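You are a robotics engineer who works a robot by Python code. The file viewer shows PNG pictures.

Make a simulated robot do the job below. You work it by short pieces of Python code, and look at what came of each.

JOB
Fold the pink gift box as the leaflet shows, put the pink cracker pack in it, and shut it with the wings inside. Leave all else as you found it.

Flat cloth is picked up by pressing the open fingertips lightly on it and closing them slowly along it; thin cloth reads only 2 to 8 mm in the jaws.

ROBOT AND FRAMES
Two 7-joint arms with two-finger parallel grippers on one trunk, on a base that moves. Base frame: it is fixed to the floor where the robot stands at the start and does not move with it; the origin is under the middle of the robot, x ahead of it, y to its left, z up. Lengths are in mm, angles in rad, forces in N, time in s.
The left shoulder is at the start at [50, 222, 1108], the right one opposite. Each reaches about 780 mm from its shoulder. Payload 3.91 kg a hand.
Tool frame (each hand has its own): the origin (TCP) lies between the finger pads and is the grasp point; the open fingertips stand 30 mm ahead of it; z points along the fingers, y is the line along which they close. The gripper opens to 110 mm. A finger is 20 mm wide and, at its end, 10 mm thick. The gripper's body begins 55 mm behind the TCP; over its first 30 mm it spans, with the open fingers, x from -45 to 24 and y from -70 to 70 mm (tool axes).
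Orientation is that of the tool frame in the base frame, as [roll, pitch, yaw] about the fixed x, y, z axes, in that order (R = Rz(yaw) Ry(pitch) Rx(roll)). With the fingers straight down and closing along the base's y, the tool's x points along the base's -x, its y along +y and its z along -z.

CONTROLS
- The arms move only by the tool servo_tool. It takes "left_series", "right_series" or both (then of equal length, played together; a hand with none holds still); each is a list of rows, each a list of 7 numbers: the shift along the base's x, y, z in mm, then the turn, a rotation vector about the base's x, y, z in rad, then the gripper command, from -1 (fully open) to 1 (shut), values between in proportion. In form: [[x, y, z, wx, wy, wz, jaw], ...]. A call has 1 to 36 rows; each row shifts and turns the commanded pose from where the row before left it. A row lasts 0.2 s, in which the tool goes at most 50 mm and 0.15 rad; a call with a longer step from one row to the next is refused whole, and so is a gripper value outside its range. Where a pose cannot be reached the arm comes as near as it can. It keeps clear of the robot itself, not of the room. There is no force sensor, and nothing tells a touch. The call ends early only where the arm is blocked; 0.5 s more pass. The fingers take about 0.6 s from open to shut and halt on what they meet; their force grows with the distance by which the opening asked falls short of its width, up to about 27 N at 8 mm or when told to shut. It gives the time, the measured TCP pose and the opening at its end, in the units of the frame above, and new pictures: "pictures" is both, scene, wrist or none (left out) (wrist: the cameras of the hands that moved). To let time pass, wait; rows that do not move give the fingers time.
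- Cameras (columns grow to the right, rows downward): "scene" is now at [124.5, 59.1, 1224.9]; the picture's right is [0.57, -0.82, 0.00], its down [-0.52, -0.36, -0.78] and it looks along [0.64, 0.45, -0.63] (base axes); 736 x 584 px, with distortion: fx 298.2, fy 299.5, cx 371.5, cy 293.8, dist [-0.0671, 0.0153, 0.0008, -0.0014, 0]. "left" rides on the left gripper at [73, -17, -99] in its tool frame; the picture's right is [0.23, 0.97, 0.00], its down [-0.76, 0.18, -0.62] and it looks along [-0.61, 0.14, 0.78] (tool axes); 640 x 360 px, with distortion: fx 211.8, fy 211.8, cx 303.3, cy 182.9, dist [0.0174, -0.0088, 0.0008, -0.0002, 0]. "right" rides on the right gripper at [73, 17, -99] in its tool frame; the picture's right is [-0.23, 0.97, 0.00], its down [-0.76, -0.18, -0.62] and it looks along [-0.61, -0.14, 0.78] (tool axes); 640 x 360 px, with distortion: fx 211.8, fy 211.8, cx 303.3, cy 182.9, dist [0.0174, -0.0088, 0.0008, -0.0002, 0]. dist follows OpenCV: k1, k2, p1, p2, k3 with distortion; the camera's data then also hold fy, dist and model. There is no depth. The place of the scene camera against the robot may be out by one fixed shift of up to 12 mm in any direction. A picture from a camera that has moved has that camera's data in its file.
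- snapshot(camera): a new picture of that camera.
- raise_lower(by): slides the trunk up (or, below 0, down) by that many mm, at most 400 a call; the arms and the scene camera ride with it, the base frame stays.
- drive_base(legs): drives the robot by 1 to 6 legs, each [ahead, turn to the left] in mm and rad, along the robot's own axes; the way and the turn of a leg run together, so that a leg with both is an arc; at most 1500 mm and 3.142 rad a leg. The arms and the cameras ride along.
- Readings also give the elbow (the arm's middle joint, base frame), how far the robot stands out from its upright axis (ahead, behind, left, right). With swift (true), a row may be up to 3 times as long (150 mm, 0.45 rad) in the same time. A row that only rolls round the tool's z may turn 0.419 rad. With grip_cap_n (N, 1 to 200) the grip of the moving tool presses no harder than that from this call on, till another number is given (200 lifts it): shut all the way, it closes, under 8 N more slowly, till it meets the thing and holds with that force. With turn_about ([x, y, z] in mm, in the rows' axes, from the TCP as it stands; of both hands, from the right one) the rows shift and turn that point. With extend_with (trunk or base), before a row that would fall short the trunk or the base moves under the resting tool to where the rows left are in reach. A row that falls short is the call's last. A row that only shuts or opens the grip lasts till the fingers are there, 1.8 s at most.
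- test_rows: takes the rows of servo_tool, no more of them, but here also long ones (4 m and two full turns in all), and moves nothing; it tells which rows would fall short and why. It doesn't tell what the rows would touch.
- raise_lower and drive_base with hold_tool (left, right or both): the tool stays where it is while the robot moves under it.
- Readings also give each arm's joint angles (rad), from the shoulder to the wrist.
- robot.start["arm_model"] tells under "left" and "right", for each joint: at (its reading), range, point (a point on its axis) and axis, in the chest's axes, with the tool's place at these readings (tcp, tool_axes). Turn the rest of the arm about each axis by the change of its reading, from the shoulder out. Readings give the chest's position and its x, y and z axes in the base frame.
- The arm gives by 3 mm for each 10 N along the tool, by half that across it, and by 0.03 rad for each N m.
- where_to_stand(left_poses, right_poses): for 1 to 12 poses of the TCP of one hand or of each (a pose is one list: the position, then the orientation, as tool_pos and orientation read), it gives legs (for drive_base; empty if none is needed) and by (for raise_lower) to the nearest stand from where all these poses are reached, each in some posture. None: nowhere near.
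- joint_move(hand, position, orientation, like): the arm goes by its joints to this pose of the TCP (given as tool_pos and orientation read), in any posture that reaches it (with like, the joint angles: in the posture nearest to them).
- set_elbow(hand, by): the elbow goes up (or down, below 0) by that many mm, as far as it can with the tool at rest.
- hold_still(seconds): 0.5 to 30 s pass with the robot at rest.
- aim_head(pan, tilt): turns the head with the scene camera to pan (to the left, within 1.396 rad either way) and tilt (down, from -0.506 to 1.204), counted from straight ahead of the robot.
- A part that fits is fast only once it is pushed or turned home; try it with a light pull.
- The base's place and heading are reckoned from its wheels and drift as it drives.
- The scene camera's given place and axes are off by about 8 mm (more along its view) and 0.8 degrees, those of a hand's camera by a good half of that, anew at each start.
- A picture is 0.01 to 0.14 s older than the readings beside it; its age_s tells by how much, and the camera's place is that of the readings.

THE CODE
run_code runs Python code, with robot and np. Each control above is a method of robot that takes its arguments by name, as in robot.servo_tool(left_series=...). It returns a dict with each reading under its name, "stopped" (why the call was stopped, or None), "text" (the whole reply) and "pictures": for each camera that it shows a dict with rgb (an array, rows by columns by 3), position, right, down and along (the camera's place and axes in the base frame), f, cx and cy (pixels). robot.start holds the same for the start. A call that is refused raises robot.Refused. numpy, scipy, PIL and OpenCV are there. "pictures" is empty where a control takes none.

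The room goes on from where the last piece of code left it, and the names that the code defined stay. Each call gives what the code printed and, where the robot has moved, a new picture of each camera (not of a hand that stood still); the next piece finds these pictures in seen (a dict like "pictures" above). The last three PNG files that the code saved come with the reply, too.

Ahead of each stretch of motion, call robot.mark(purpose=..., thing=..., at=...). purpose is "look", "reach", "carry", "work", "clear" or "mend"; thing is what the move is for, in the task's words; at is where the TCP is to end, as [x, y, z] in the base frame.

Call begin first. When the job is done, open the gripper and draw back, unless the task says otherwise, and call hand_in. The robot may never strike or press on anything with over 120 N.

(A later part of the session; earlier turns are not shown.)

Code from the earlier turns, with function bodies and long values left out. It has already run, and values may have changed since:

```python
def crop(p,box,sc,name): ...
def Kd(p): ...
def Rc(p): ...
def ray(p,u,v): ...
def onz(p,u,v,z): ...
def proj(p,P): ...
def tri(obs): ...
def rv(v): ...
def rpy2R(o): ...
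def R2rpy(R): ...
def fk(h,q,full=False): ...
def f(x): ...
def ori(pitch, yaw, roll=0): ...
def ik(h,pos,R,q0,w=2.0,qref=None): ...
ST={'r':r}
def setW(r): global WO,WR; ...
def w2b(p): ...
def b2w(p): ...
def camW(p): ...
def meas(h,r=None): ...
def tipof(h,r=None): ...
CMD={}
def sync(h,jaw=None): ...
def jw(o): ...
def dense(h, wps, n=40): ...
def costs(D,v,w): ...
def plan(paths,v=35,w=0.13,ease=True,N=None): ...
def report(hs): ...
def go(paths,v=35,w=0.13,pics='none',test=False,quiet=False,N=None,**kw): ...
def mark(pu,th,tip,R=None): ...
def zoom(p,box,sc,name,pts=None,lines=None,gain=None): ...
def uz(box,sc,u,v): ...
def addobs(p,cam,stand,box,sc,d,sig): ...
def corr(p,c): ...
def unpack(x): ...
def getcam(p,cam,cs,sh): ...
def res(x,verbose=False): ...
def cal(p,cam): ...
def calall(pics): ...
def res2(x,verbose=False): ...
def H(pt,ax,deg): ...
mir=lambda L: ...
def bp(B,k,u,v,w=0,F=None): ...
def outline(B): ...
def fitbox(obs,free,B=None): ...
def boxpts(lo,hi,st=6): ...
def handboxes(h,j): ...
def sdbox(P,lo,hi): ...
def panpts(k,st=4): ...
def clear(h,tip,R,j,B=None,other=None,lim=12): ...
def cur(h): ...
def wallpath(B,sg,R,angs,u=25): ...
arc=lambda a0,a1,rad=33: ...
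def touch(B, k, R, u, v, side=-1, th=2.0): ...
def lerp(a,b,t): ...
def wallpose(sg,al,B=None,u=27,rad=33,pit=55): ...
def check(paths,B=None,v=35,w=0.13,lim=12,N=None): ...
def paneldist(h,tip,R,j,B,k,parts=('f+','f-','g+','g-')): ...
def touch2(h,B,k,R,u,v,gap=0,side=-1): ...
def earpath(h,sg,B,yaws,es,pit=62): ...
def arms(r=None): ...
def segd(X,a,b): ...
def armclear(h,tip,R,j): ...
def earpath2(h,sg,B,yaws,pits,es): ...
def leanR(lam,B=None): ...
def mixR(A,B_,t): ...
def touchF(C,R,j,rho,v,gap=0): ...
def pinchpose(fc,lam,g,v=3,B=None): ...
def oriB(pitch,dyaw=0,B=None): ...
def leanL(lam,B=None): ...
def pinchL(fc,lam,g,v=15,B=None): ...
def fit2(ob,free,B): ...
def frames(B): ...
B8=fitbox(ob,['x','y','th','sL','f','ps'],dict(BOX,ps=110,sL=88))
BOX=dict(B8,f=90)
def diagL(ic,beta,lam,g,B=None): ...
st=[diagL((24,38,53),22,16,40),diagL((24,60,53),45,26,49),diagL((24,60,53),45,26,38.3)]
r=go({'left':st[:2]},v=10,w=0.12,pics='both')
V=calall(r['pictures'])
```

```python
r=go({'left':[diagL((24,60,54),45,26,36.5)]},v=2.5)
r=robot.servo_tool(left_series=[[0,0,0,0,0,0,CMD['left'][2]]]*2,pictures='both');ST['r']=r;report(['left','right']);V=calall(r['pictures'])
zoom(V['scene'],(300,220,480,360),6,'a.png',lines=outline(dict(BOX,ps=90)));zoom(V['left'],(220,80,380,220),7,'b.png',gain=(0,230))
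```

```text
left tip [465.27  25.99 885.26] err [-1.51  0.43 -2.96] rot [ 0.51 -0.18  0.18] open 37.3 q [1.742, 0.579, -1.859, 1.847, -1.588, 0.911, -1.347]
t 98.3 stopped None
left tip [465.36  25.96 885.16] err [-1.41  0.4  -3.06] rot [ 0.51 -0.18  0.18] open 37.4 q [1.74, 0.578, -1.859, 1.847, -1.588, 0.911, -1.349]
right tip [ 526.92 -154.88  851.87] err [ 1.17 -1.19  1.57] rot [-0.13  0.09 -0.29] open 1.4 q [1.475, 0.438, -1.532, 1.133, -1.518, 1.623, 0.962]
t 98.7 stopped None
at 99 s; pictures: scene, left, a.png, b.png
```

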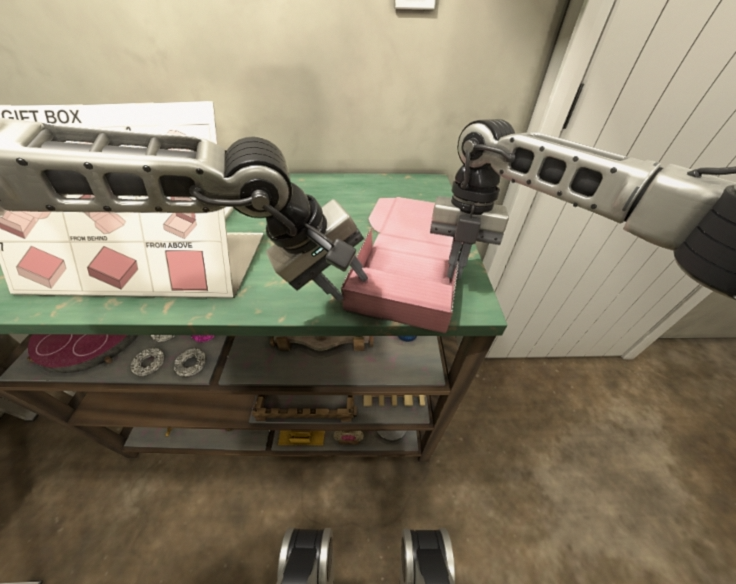

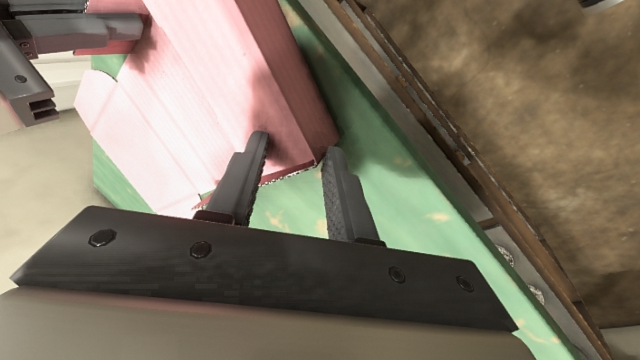

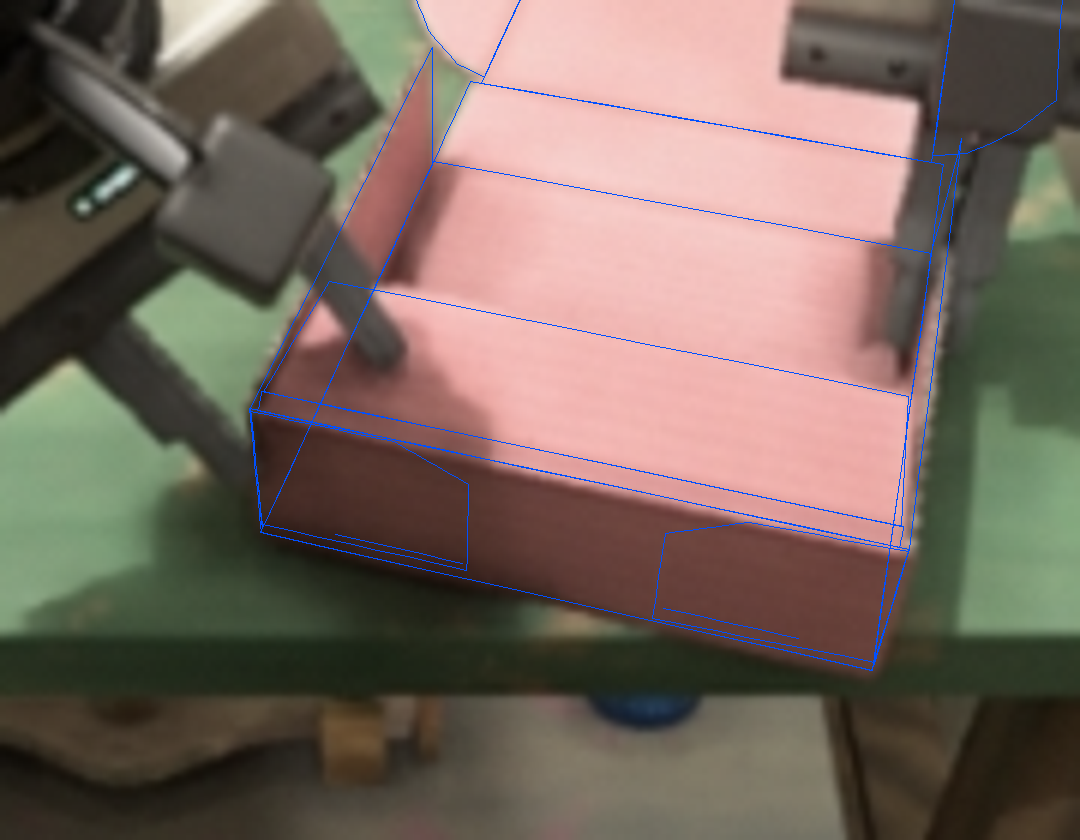

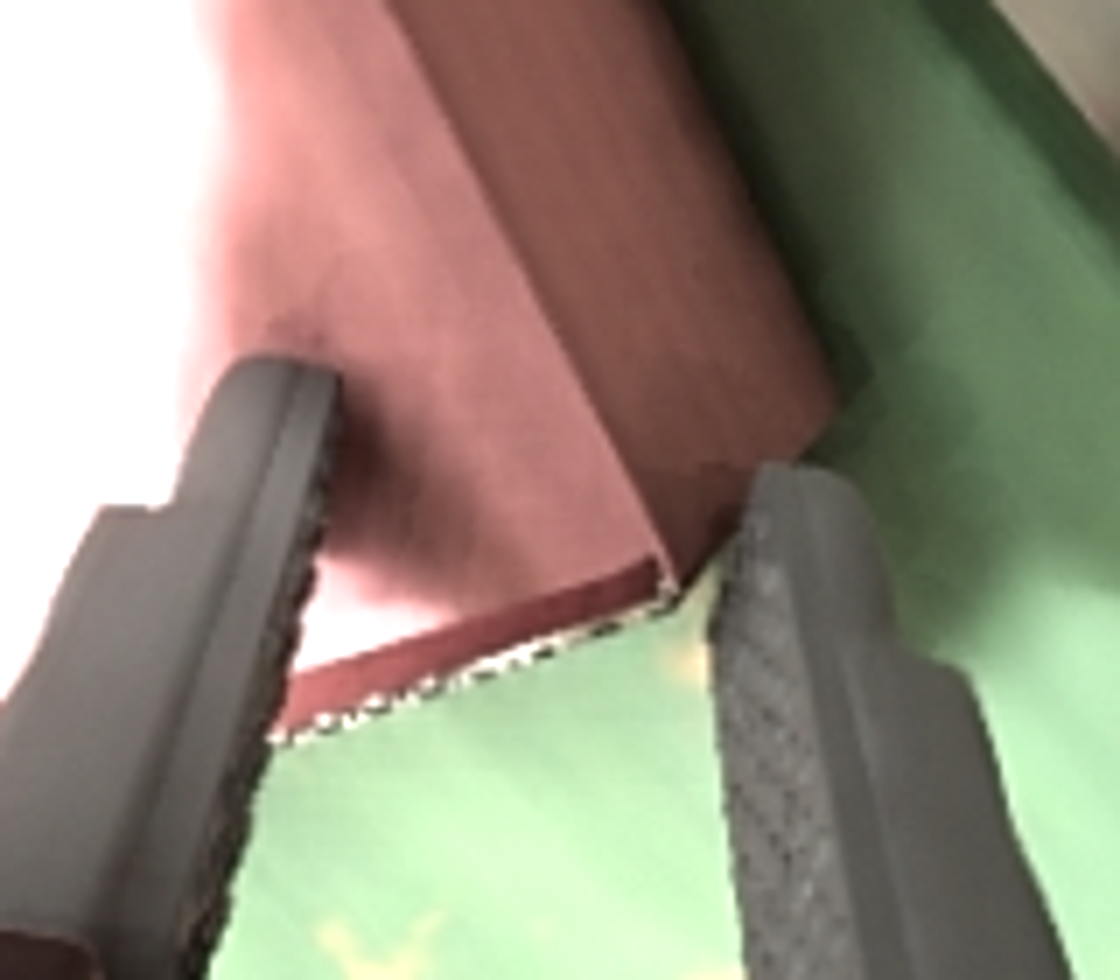

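```python
mark('work','inner front wall of the pink gift box',*diagL((24,60,40),45,22,36.5)[:2])
r=go({'left':[diagL((24,60,40),45,22,36.5)]},v=3.5,pics='both');V=calall(r['pictures']);report(['right'])
zoom(V['scene'],(300,220,480,360),6,'a.png',lines=outline(dict(BOX,ps=120)));zoom(V['left'],(220,80,380,220),7,'b.png',gain=(0,230))
```

```text
left tip [467.93  27.33 873.27] err [ 1.28  1.39 -2.18] rot [ 0.35 -0.46  0.18] open 37.1 q [1.763, 0.525, -1.899, 1.799, -1.548, 0.937, -1.361]
t 100.8 stopped None
right tip [ 526.5  -155.04  851.88] err [ 0.83 -1.3   1.57] rot [-0.21  0.23 -0.15] open 1.4 q [1.48, 0.438, -1.532, 1.133, -1.518, 1.63, 0.96]
t 100.8 stopped None
at 101 s; pictures: scene, left, a.png, b.png
```

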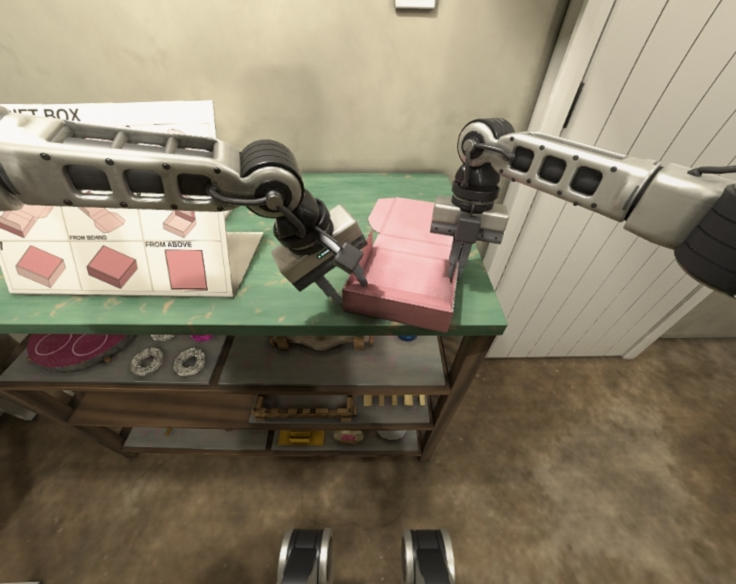

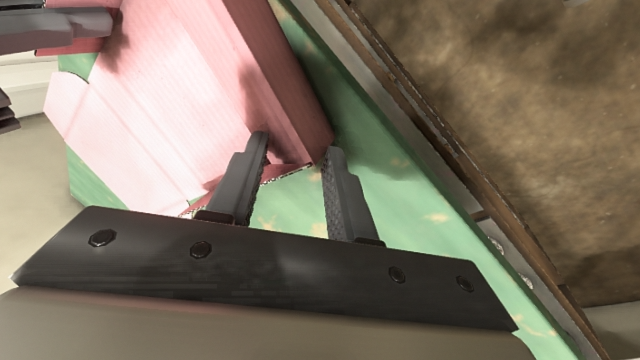

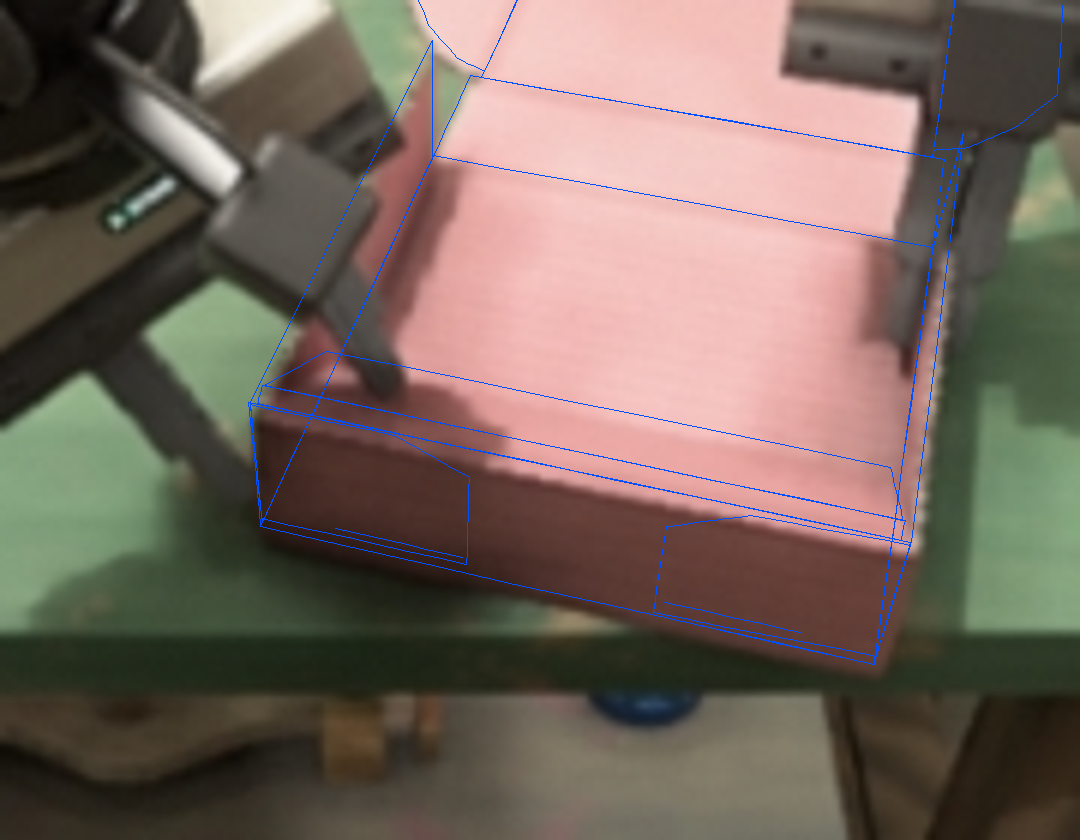

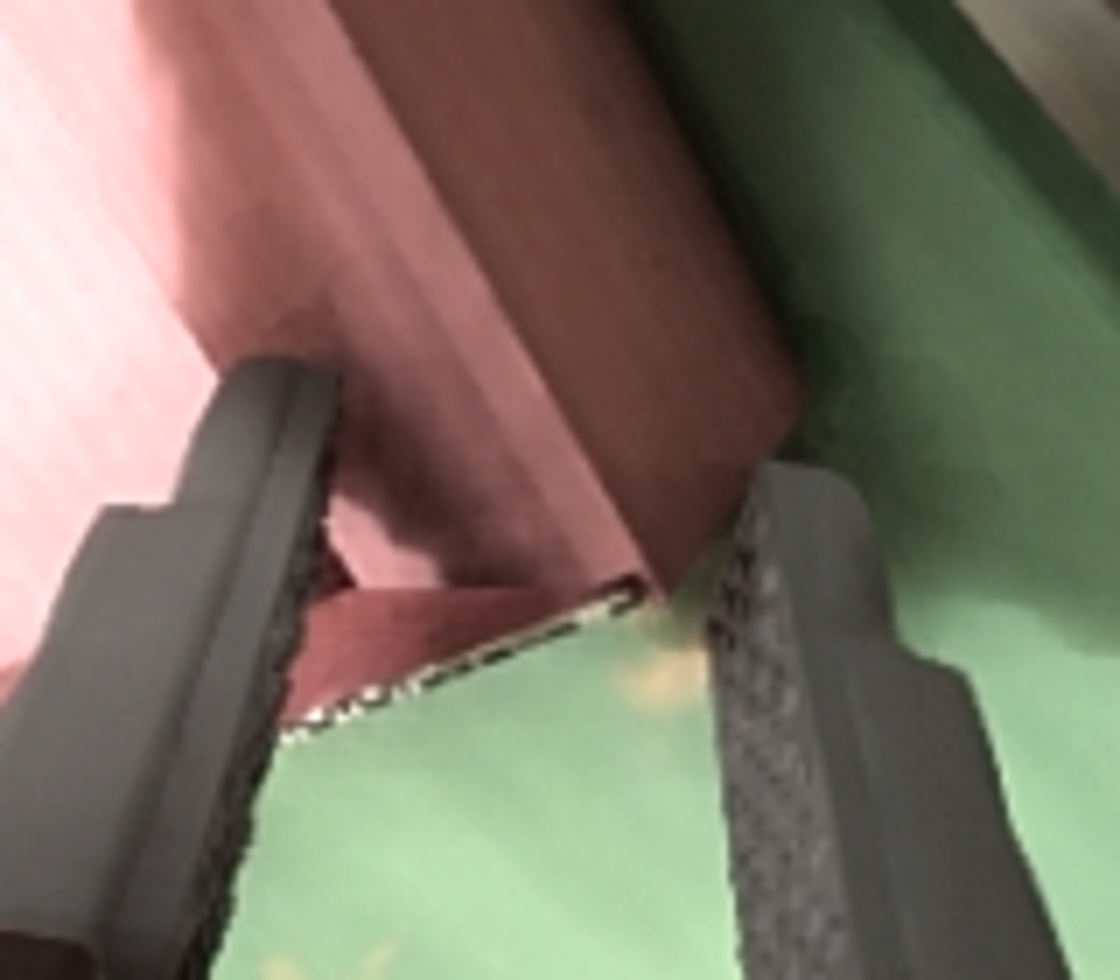

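```python
st=[diagL((23.5,65,37),33,17,35.3),diagL((22.5,67,33),20,12,31.5),diagL((21.5,63,29),10,7,27.6),diagL((18,52,24),0,3,22),diagL((13,46,19),0,0.2,16.8)]
for (p,R,j),ps in zip(st,(130,135,140,152,163)): print(p,clear('left',p,R,j,dict(BOX,ps=ps,sL=90),cur('right'),3))
mark('work','inner front wall of the pink gift box',*st[-1][:2])
r=go({'left':st},v=6,w=0.1,pics='both');V=calall(r['pictures']);report(['right'])
zoom(V['scene'],(300,220,480,360),6,'a.png',lines=outline(dict(BOX,ps=160)));zoom(V['left'],(180,0,420,230),4.5,'b.png',gain=(0,230))
```

```text
[464.42  28.63 874.14] {'f+:sL': 2.4, 'f+:eL': 2.0, 'f+:f': 0.9, 'f-:t2': -1.2}
[462.62  27.14 872.03] {'f+:sL': 2.9, 'f+:eL': 2.2, 'f+:f': 1.0, 'f-:t2': -1.7}
[460.73  20.52 869.62] {'f+:eL': 2.2, 'f+:f': 1.3, 'f-:t2': -2.1}
[456.13   7.92 865.72] {'f+:eL': 2.6, 'f+:f': 1.1, 'g+:f': 2.3, 'f-:t2': -1.1}
[452.17   2.8  861.27] {'body:hand': 38.9, 'body2:hand': 36.0, 'f+:eL': 2.3, 'g+:eL': 2.4, 'f+:f': 0.8, 'g+:f': 0.9, 'g+:t1': 1.8, 'f-:t2': -1.5}
left tip [450.68   4.09 860.7 ] err [-1.52  0.74 -0.57] rot [ 1.06 -0.06 -0.13] open 17.7 q [1.77, 0.185, -1.916, 1.492, -1.354, 1.299, -0.604]
t 103.7 stopped None
right tip [ 525.83 -155.03  852.97] err [ 0.13 -1.21  2.67] rot [-0.35  0.15  0.04] open 1.4 q [1.48, 0.438, -1.534, 1.133, -1.52, 1.632, 0.958]
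t 103.7 stopped None
at 104 s; pictures: scene, left, a.png, b.png
```

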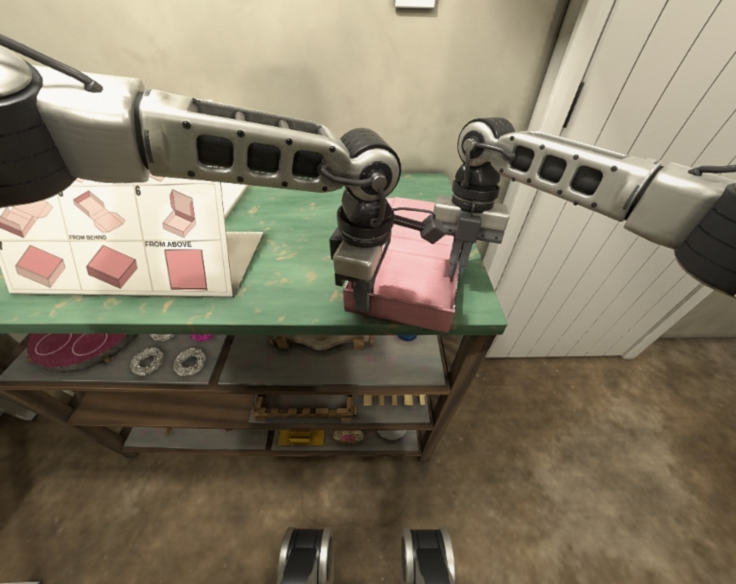

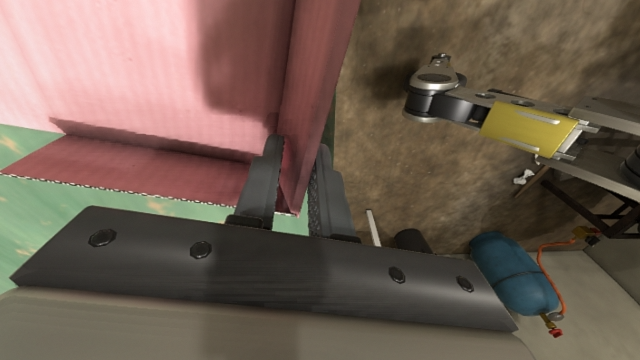

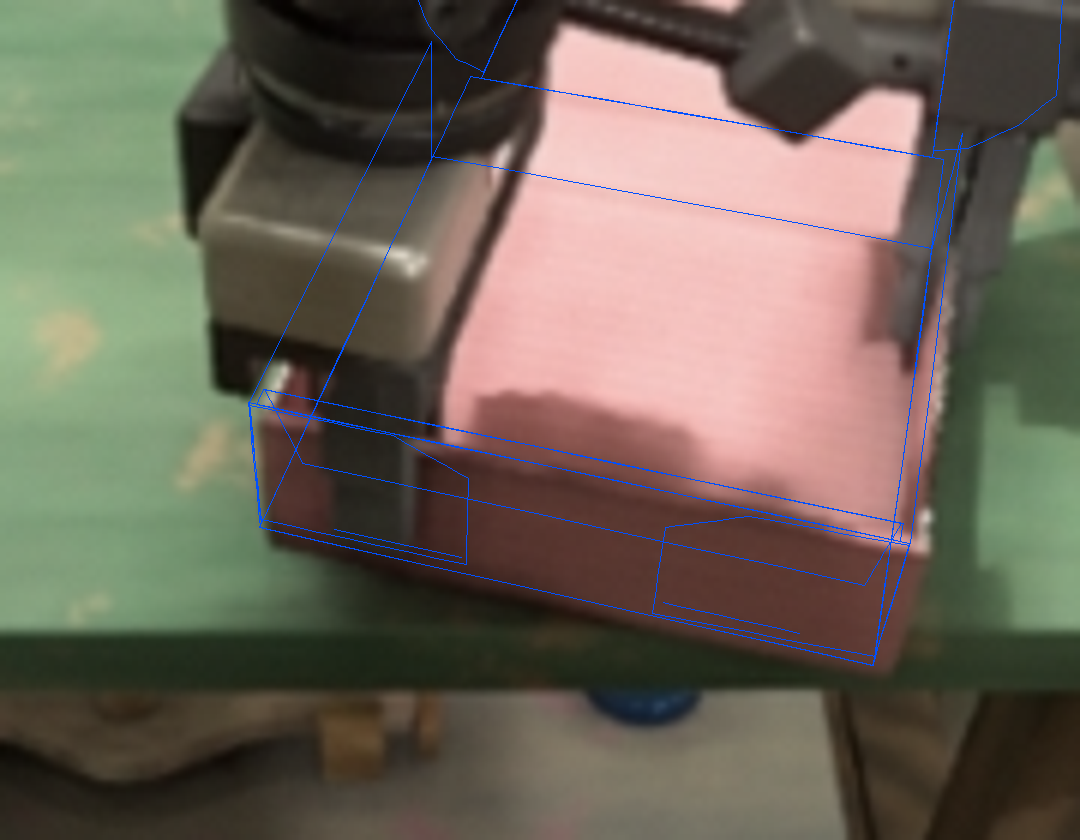

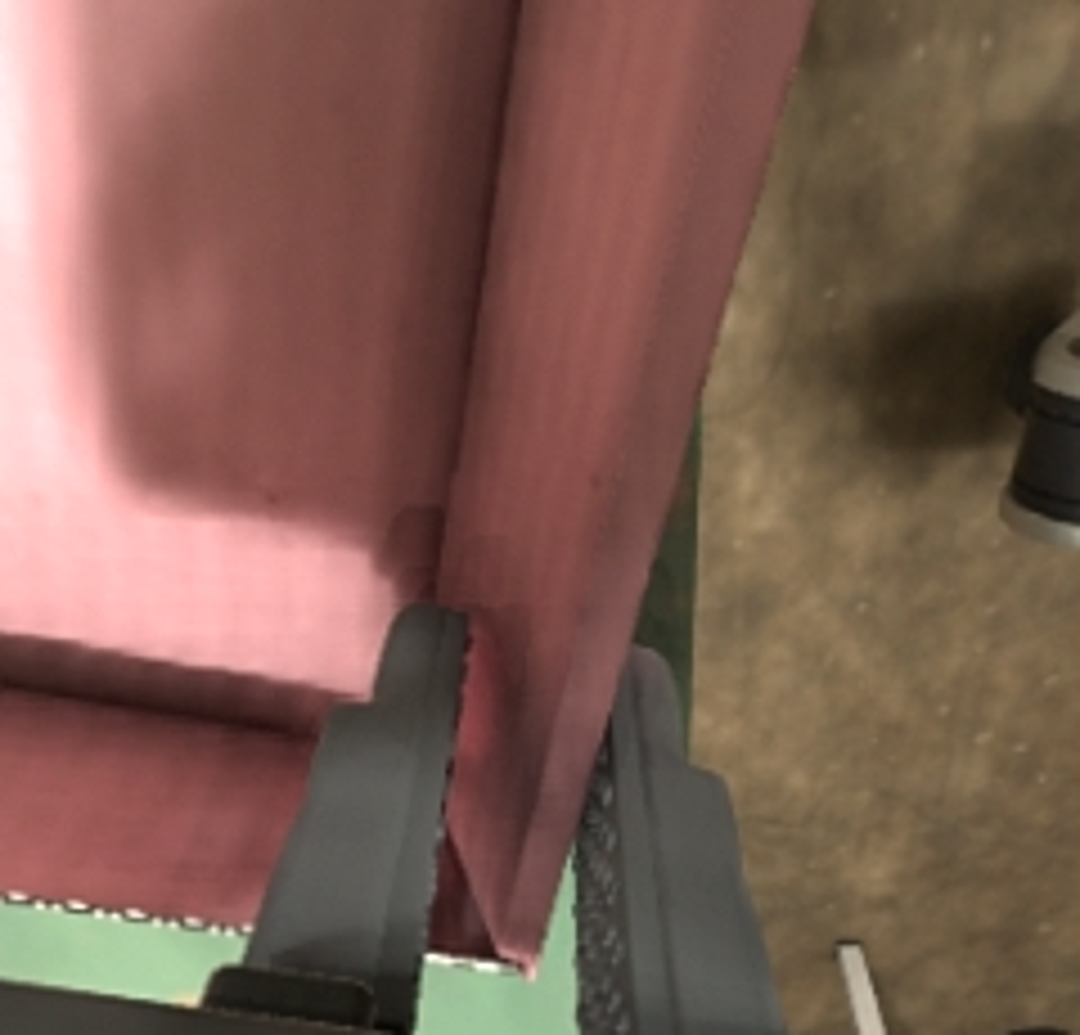

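```python
R_=leanL(0)
st=[(bp(BOX,'base',2.6,47.5,15),R_,jw(11)),(bp(BOX,'base',1.4,47.5,14),R_,jw(5)),(bp(BOX,'base',1.3,47.5,14),R_,1)]
mark('work','inner front wall of the pink gift box',*st[-1][:2])
go({'left':st},v=2,N=4)
r=robot.servo_tool(left_series=[[0,0,0,0,0,0,1]],pictures='both');ST['r']=r;report(['left','right']);V=calall(r['pictures']);print(r['text'])
zoom(V['scene'],(300,220,480,360),6,'a.png',lines=outline(dict(BOX,ps=180)));zoom(V['left'],(180,0,420,230),4.5,'b.png',gain=(0,230))
```

```text
left tip [449.73   4.84 860.6 ] err [ 0.09 -0.55  4.3 ] rot [ 0.46 -0.46  0.21] open 14.2 q [1.768, 0.194, -1.916, 1.504, -1.36, 1.29, -0.593]
t 104.6 stopped None
left tip [449.54   4.9  860.7 ] err [-0.1  -0.49  4.4 ] rot [ 0.46 -0.46  0.21] open 14.4 q [1.768, 0.194, -1.916, 1.506, -1.36, 1.288, -0.592]
right tip [ 525.76 -154.67  852.87] err [ 0.02 -0.86  2.57] rot [-0.31  0.08  0.08] open 1.4 q [1.478, 0.436, -1.534, 1.131, -1.518, 1.63, 0.956]
t 104.9 stopped None
t: 104.9
left_tool_pos: [453.3, 407.4, 890.7]
left_orientation: [-3.136, 0.01, -1.567]
left_opening: 14.4
left_joint angles: [1.768, 0.194, -1.916, 1.506, -1.36, 1.288, -0.592]
left_elbow: [280.0, 625.3, 1157.7]
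right_tool_pos: [575.0, 275.2, 882.5]
right_orientation: [3.136, 0.157, 0.015]
right_opening: 1.4
right_joint angles: [1.478, 0.436, -1.534, 1.131, -1.518, 1.63, 0.956]
right_elbow: [429.2, 51.5, 1078.3]
left joints allow a turn about the tool's z of: [2.269, -3.84]
trunk travel left (down, up): [-350.0, 132.0]
robot x, y, heading: [22.2, 280.1, 0.278]
stands out: [641.0, 293.0, 326.0, 394.0]
chest position: [22.1, 277.2, 1105.3]
chest axes: [[0.9622, 0.2723, 0.001], [-0.2723, 0.9622, 0.0002], [-0.0009, -0.0005, 1.0]]
head pan, tilt: [0.0, 0.799]
at 105 s; pictures: scene, left, a.png, b.png
```

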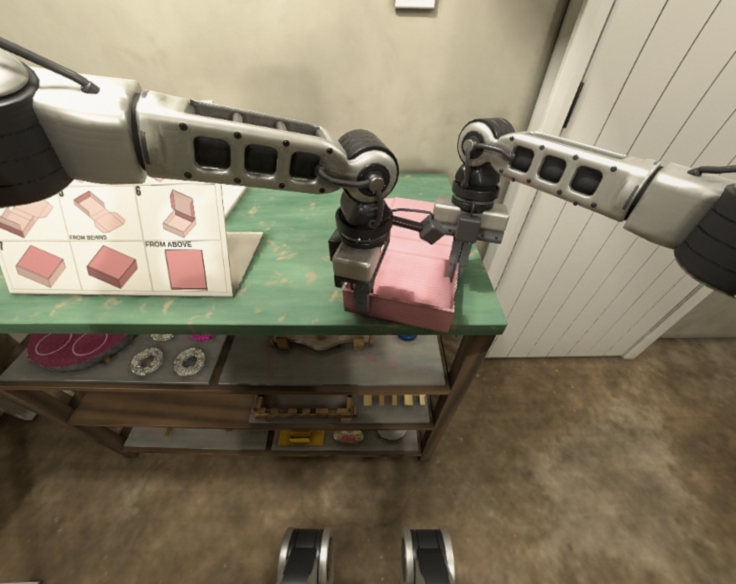

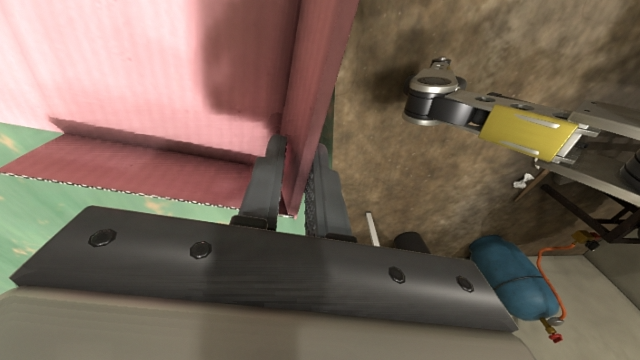

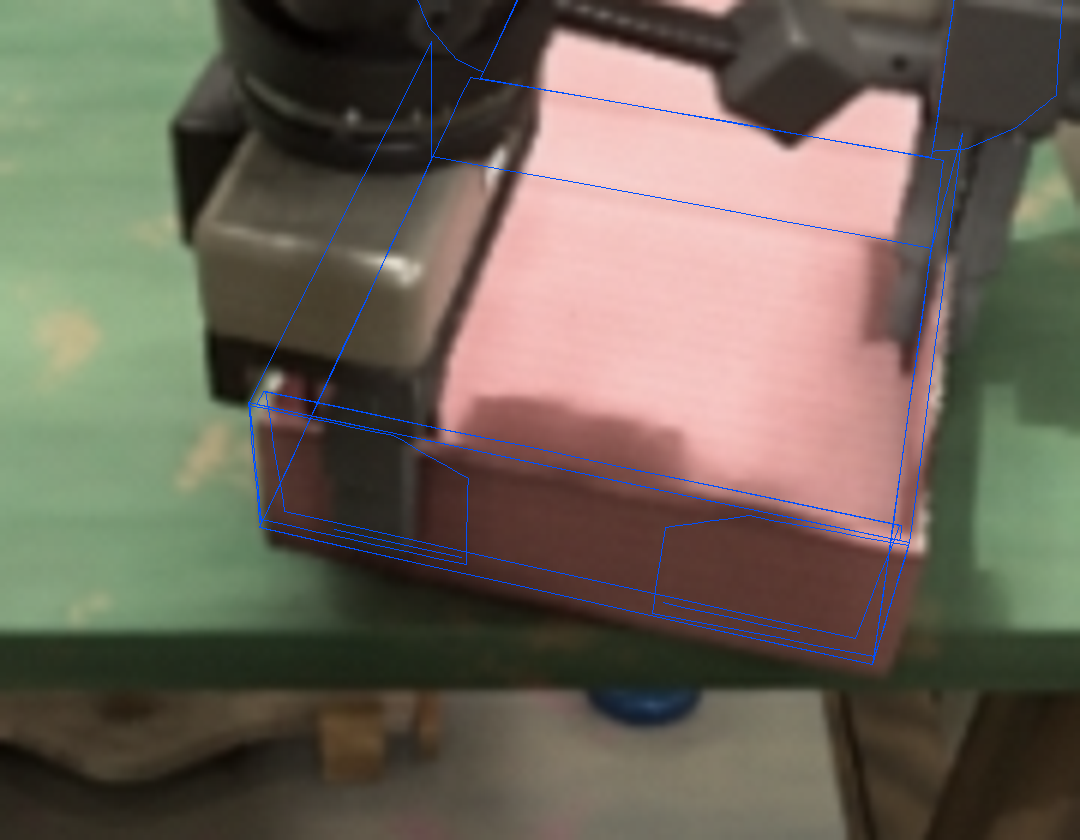

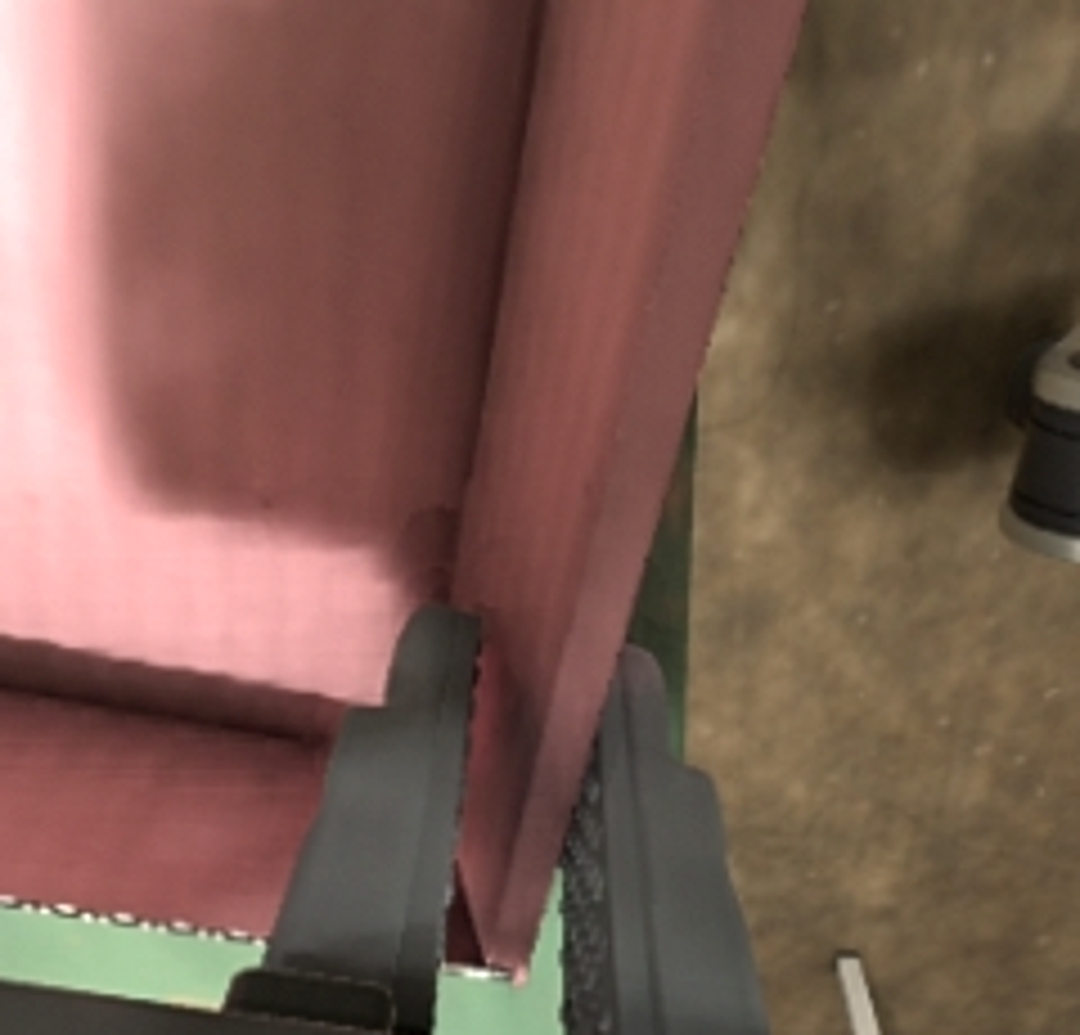

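```python
def rock(lam,z,uo=-3.0,g=12,v=47.5):
    R=leanL(lam);far=R[:,1]*np.sign(R[0,1]);return (bp(BOX,'base',uo,v,z)+far*g/2,R,1)
print((np.linalg.inv(frames(BOX)['base'])@np.r_[tipof('left'),1])[:3])
mark('work','inner front wall of the pink gift box',*rock(4,19,-4.5)[:2])
r=go({'left':[rock(0,18.5,-5.5,14)]},v=3);report(['right'])
r=go({'left':[rock(4.5,18.5,-4.5,11)]},v=3,w=0.025,pics='both');V=calall(r['pictures']);report(['right'])
zoom(V['left'],(180,0,420,230),4.5,'b.png',gain=(0,230))
```

```text
[ 1.5 47.3 18.4]
left tip [449.51   5.04 860.7 ] err [-0.37 -0.32 -0.1 ] rot [ 0.51 -0.53  0.38] open 14.2 q [1.77, 0.195, -1.915, 1.508, -1.36, 1.288, -0.59]
t 105.5 stopped None
right tip [ 525.63 -154.54  852.88] err [-0.05 -0.74  2.57] rot [-0.28  0.19  0.08] open 1.4 q [1.48, 0.438, -1.534, 1.134, -1.518, 1.63, 0.958]
t 105.5 stopped None
left tip [446.85   6.23 861.36] err [-1.8   0.61  0.16] rot [0.72 0.87 0.33] open 7.1 q [1.785, 0.223, -1.925, 1.587, -1.412, 1.244, -0.532]
t 106.8 stopped None
right tip [ 526.74 -154.02  850.06] err [ 0.94 -0.19 -0.23] rot [-0.34 -0.03  0.08] open 1.4 q [1.48, 0.44, -1.532, 1.138, -1.52, 1.628, 0.962]
t 106.8 stopped None
at 107 s; pictures: scene, left, b.png
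```

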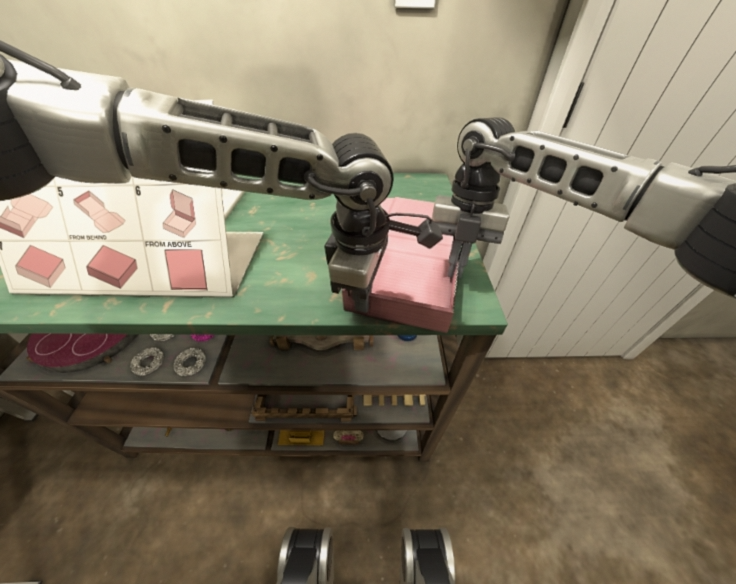

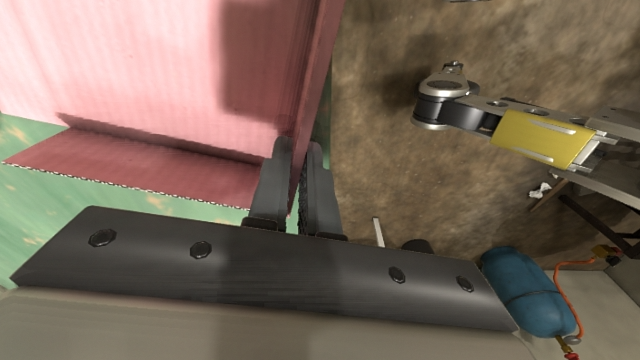

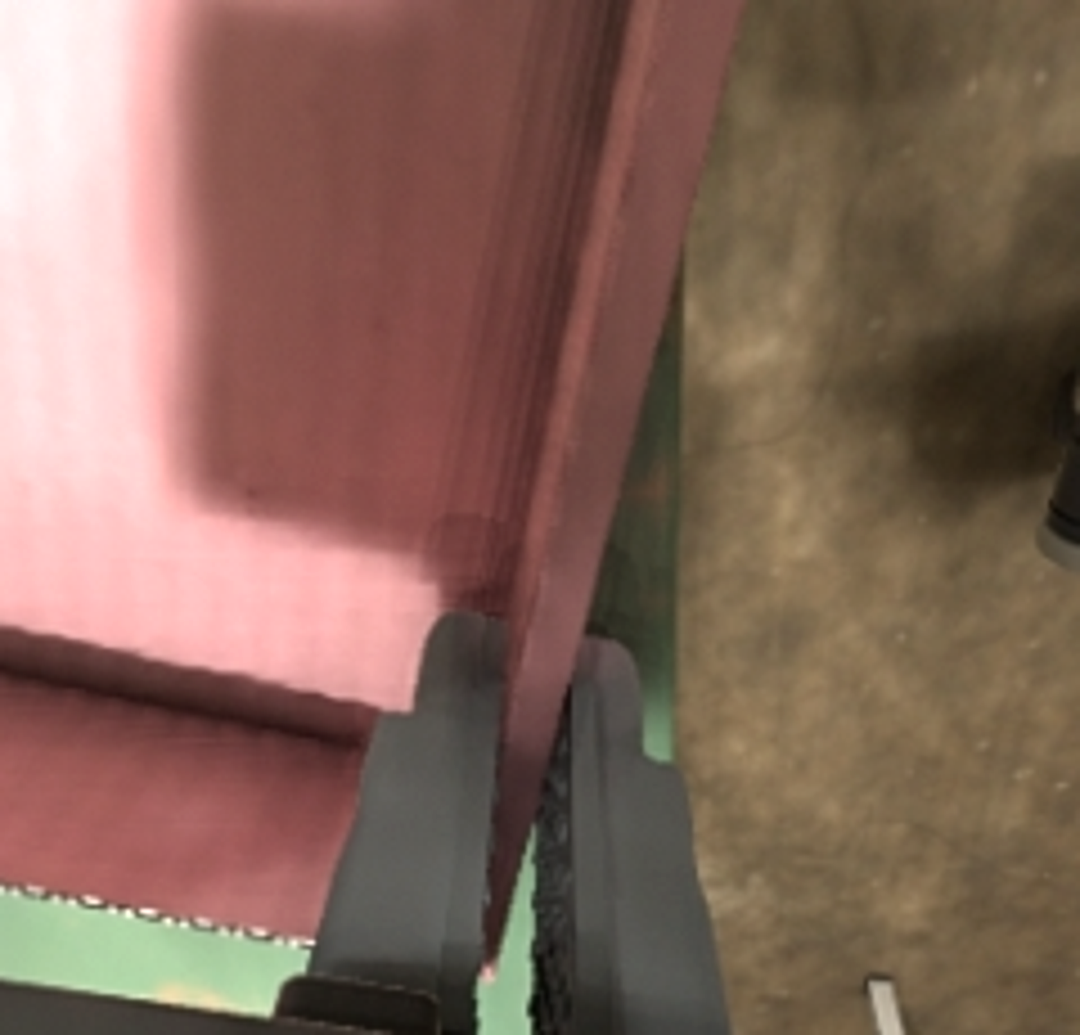

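```python
print((np.linalg.inv(frames(BOX)['base'])@np.r_[tipof('left'),1])[:3])
r=go({'left':[rock(0,18.5,-3.5,6),rock(-1.5,15.5,-3.2,6)]},v=1.5,w=0.03,pics='both');V=calall(r['pictures']);report(['right']);print(r['text'][:200])
zoom(V['left'],(180,0,420,230),4.5,'b.png',gain=(0,230));zoom(V['scene'],(300,220,480,360),6,'a.png',lines=outline(dict(BOX,ps=180)))
```

```text
[-1.45 47.85 19.06]
left tip [446.69   7.96 861.11] err [-1.41  2.16  3.39] rot [ 0.46 -0.28  0.27] open 5.9 q [1.761, 0.194, -1.908, 1.492, -1.337, 1.312, -0.611]
t 108.2 stopped None
right tip [ 526.64 -154.02  849.87] err [ 0.91 -0.29 -0.43] rot [-0.18  0.1  -0.11] open 1.4 q [1.478, 0.436, -1.532, 1.131, -1.518, 1.628, 0.958]
t 108.2 stopped None
t: 108.2
left_tool_pos: [450.6, 409.6, 891.1]
left_orientation: [3.118, 0.009, -1.566]
left_opening: 5.9
left_joint angles: [1.761, 0.194, -1.908, 1.492, -1.337, 1.312, -0.611]
left_elbow: [276.9, 620
at 108 s; pictures: scene, left, b.png, a.png
```

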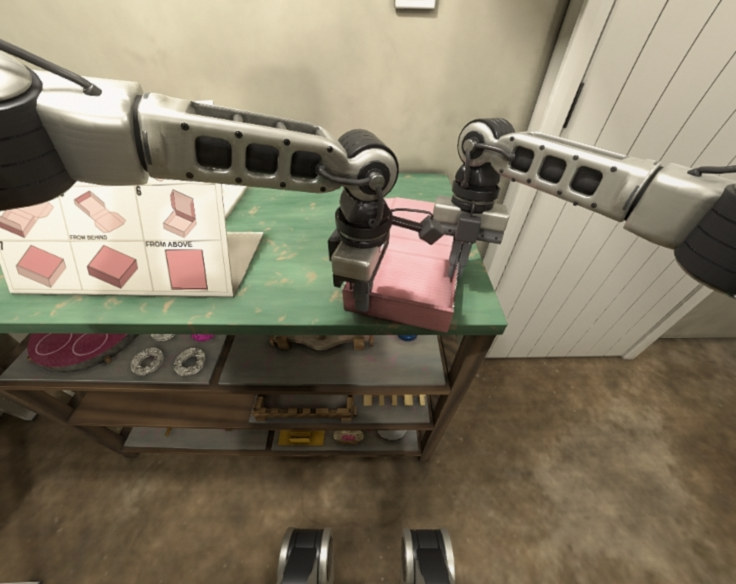

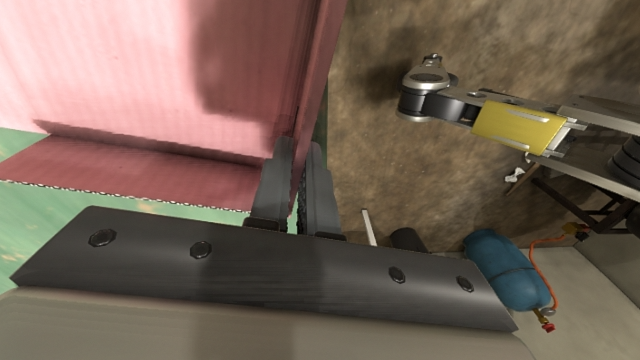

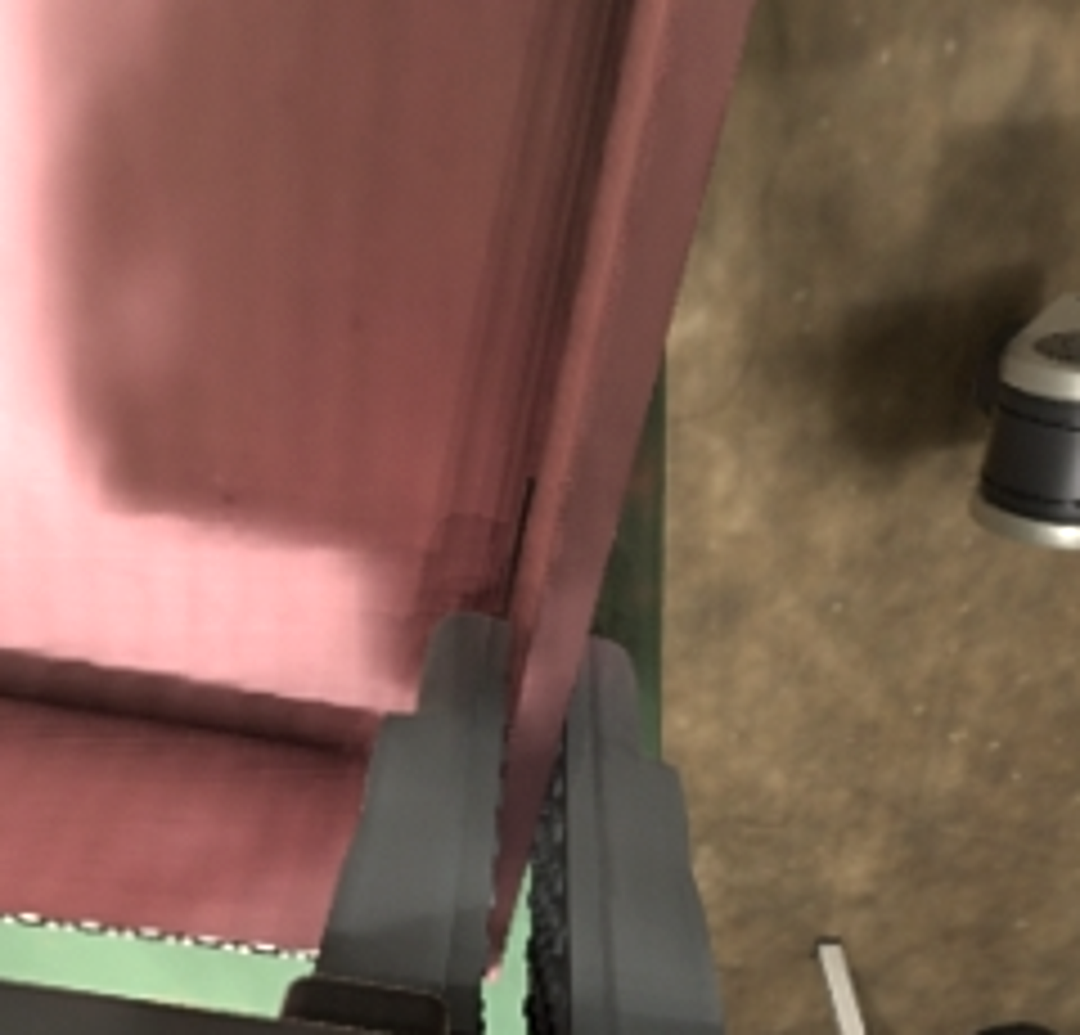

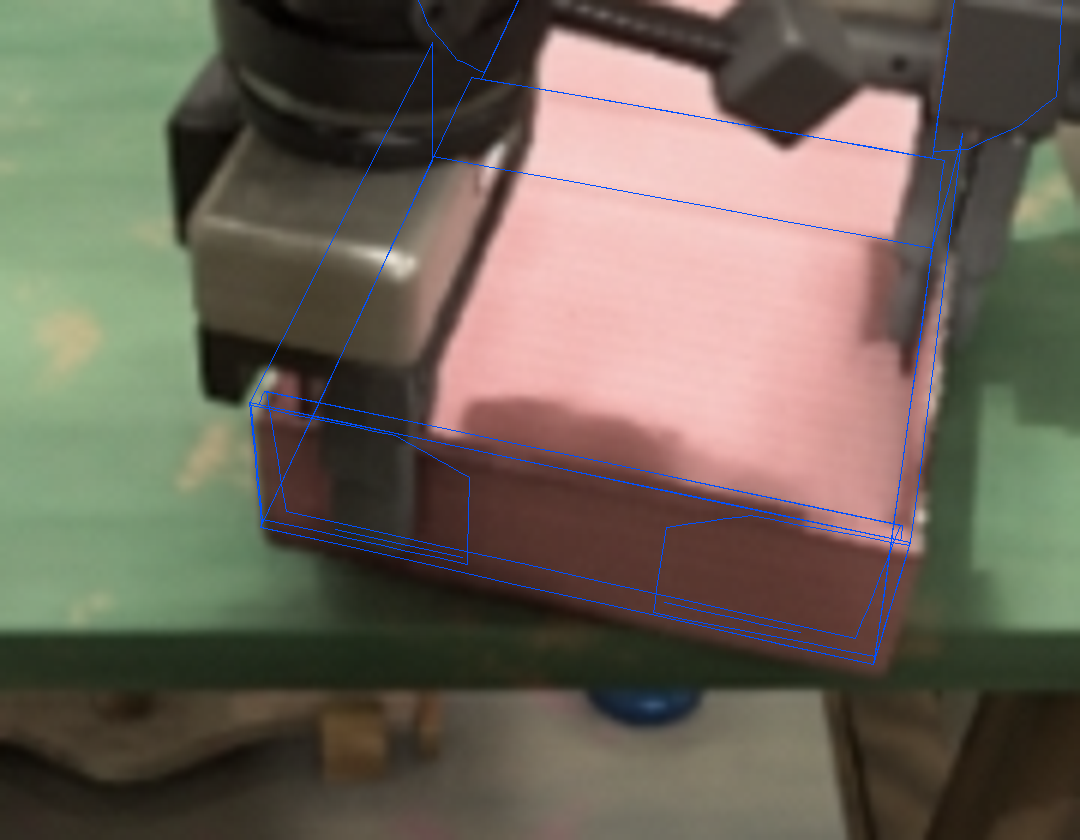

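```python
R_=leanL(0)
mark('clear','inner front wall of the pink gift box',bp(BOX,'base',1,48,18),R_)
r=go({'left':[(bp(BOX,'base',0,48,17.5),R_,jw(12)),(bp(BOX,'base',2,48,19),R_,jw(22))]},v=2,N=4,pics='both');V=calall(r['pictures']);report(['right'])
zoom(V['left'],(180,0,420,230),4.5,'b.png',gain=(0,230));zoom(V['scene'],(300,220,480,360),6,'a.png')
```

```text
left tip [449.09   7.29 858.7 ] err [-1.15  1.68 -2.6 ] rot [ 0.34 -0.06  0.04] open 22.0 q [1.763, 0.199, -1.911, 1.504, -1.358, 1.295, -0.604]
t 109.5 stopped None
right tip [ 526.75 -152.06  852.08] err [1.02 1.56 1.77] rot [ 0.06  0.1  -0.03] open 1.4 q [1.478, 0.438, -1.531, 1.138, -1.517, 1.627, 0.962]
t 109.5 stopped None
at 109 s; pictures: scene, left, b.png, a.png
```

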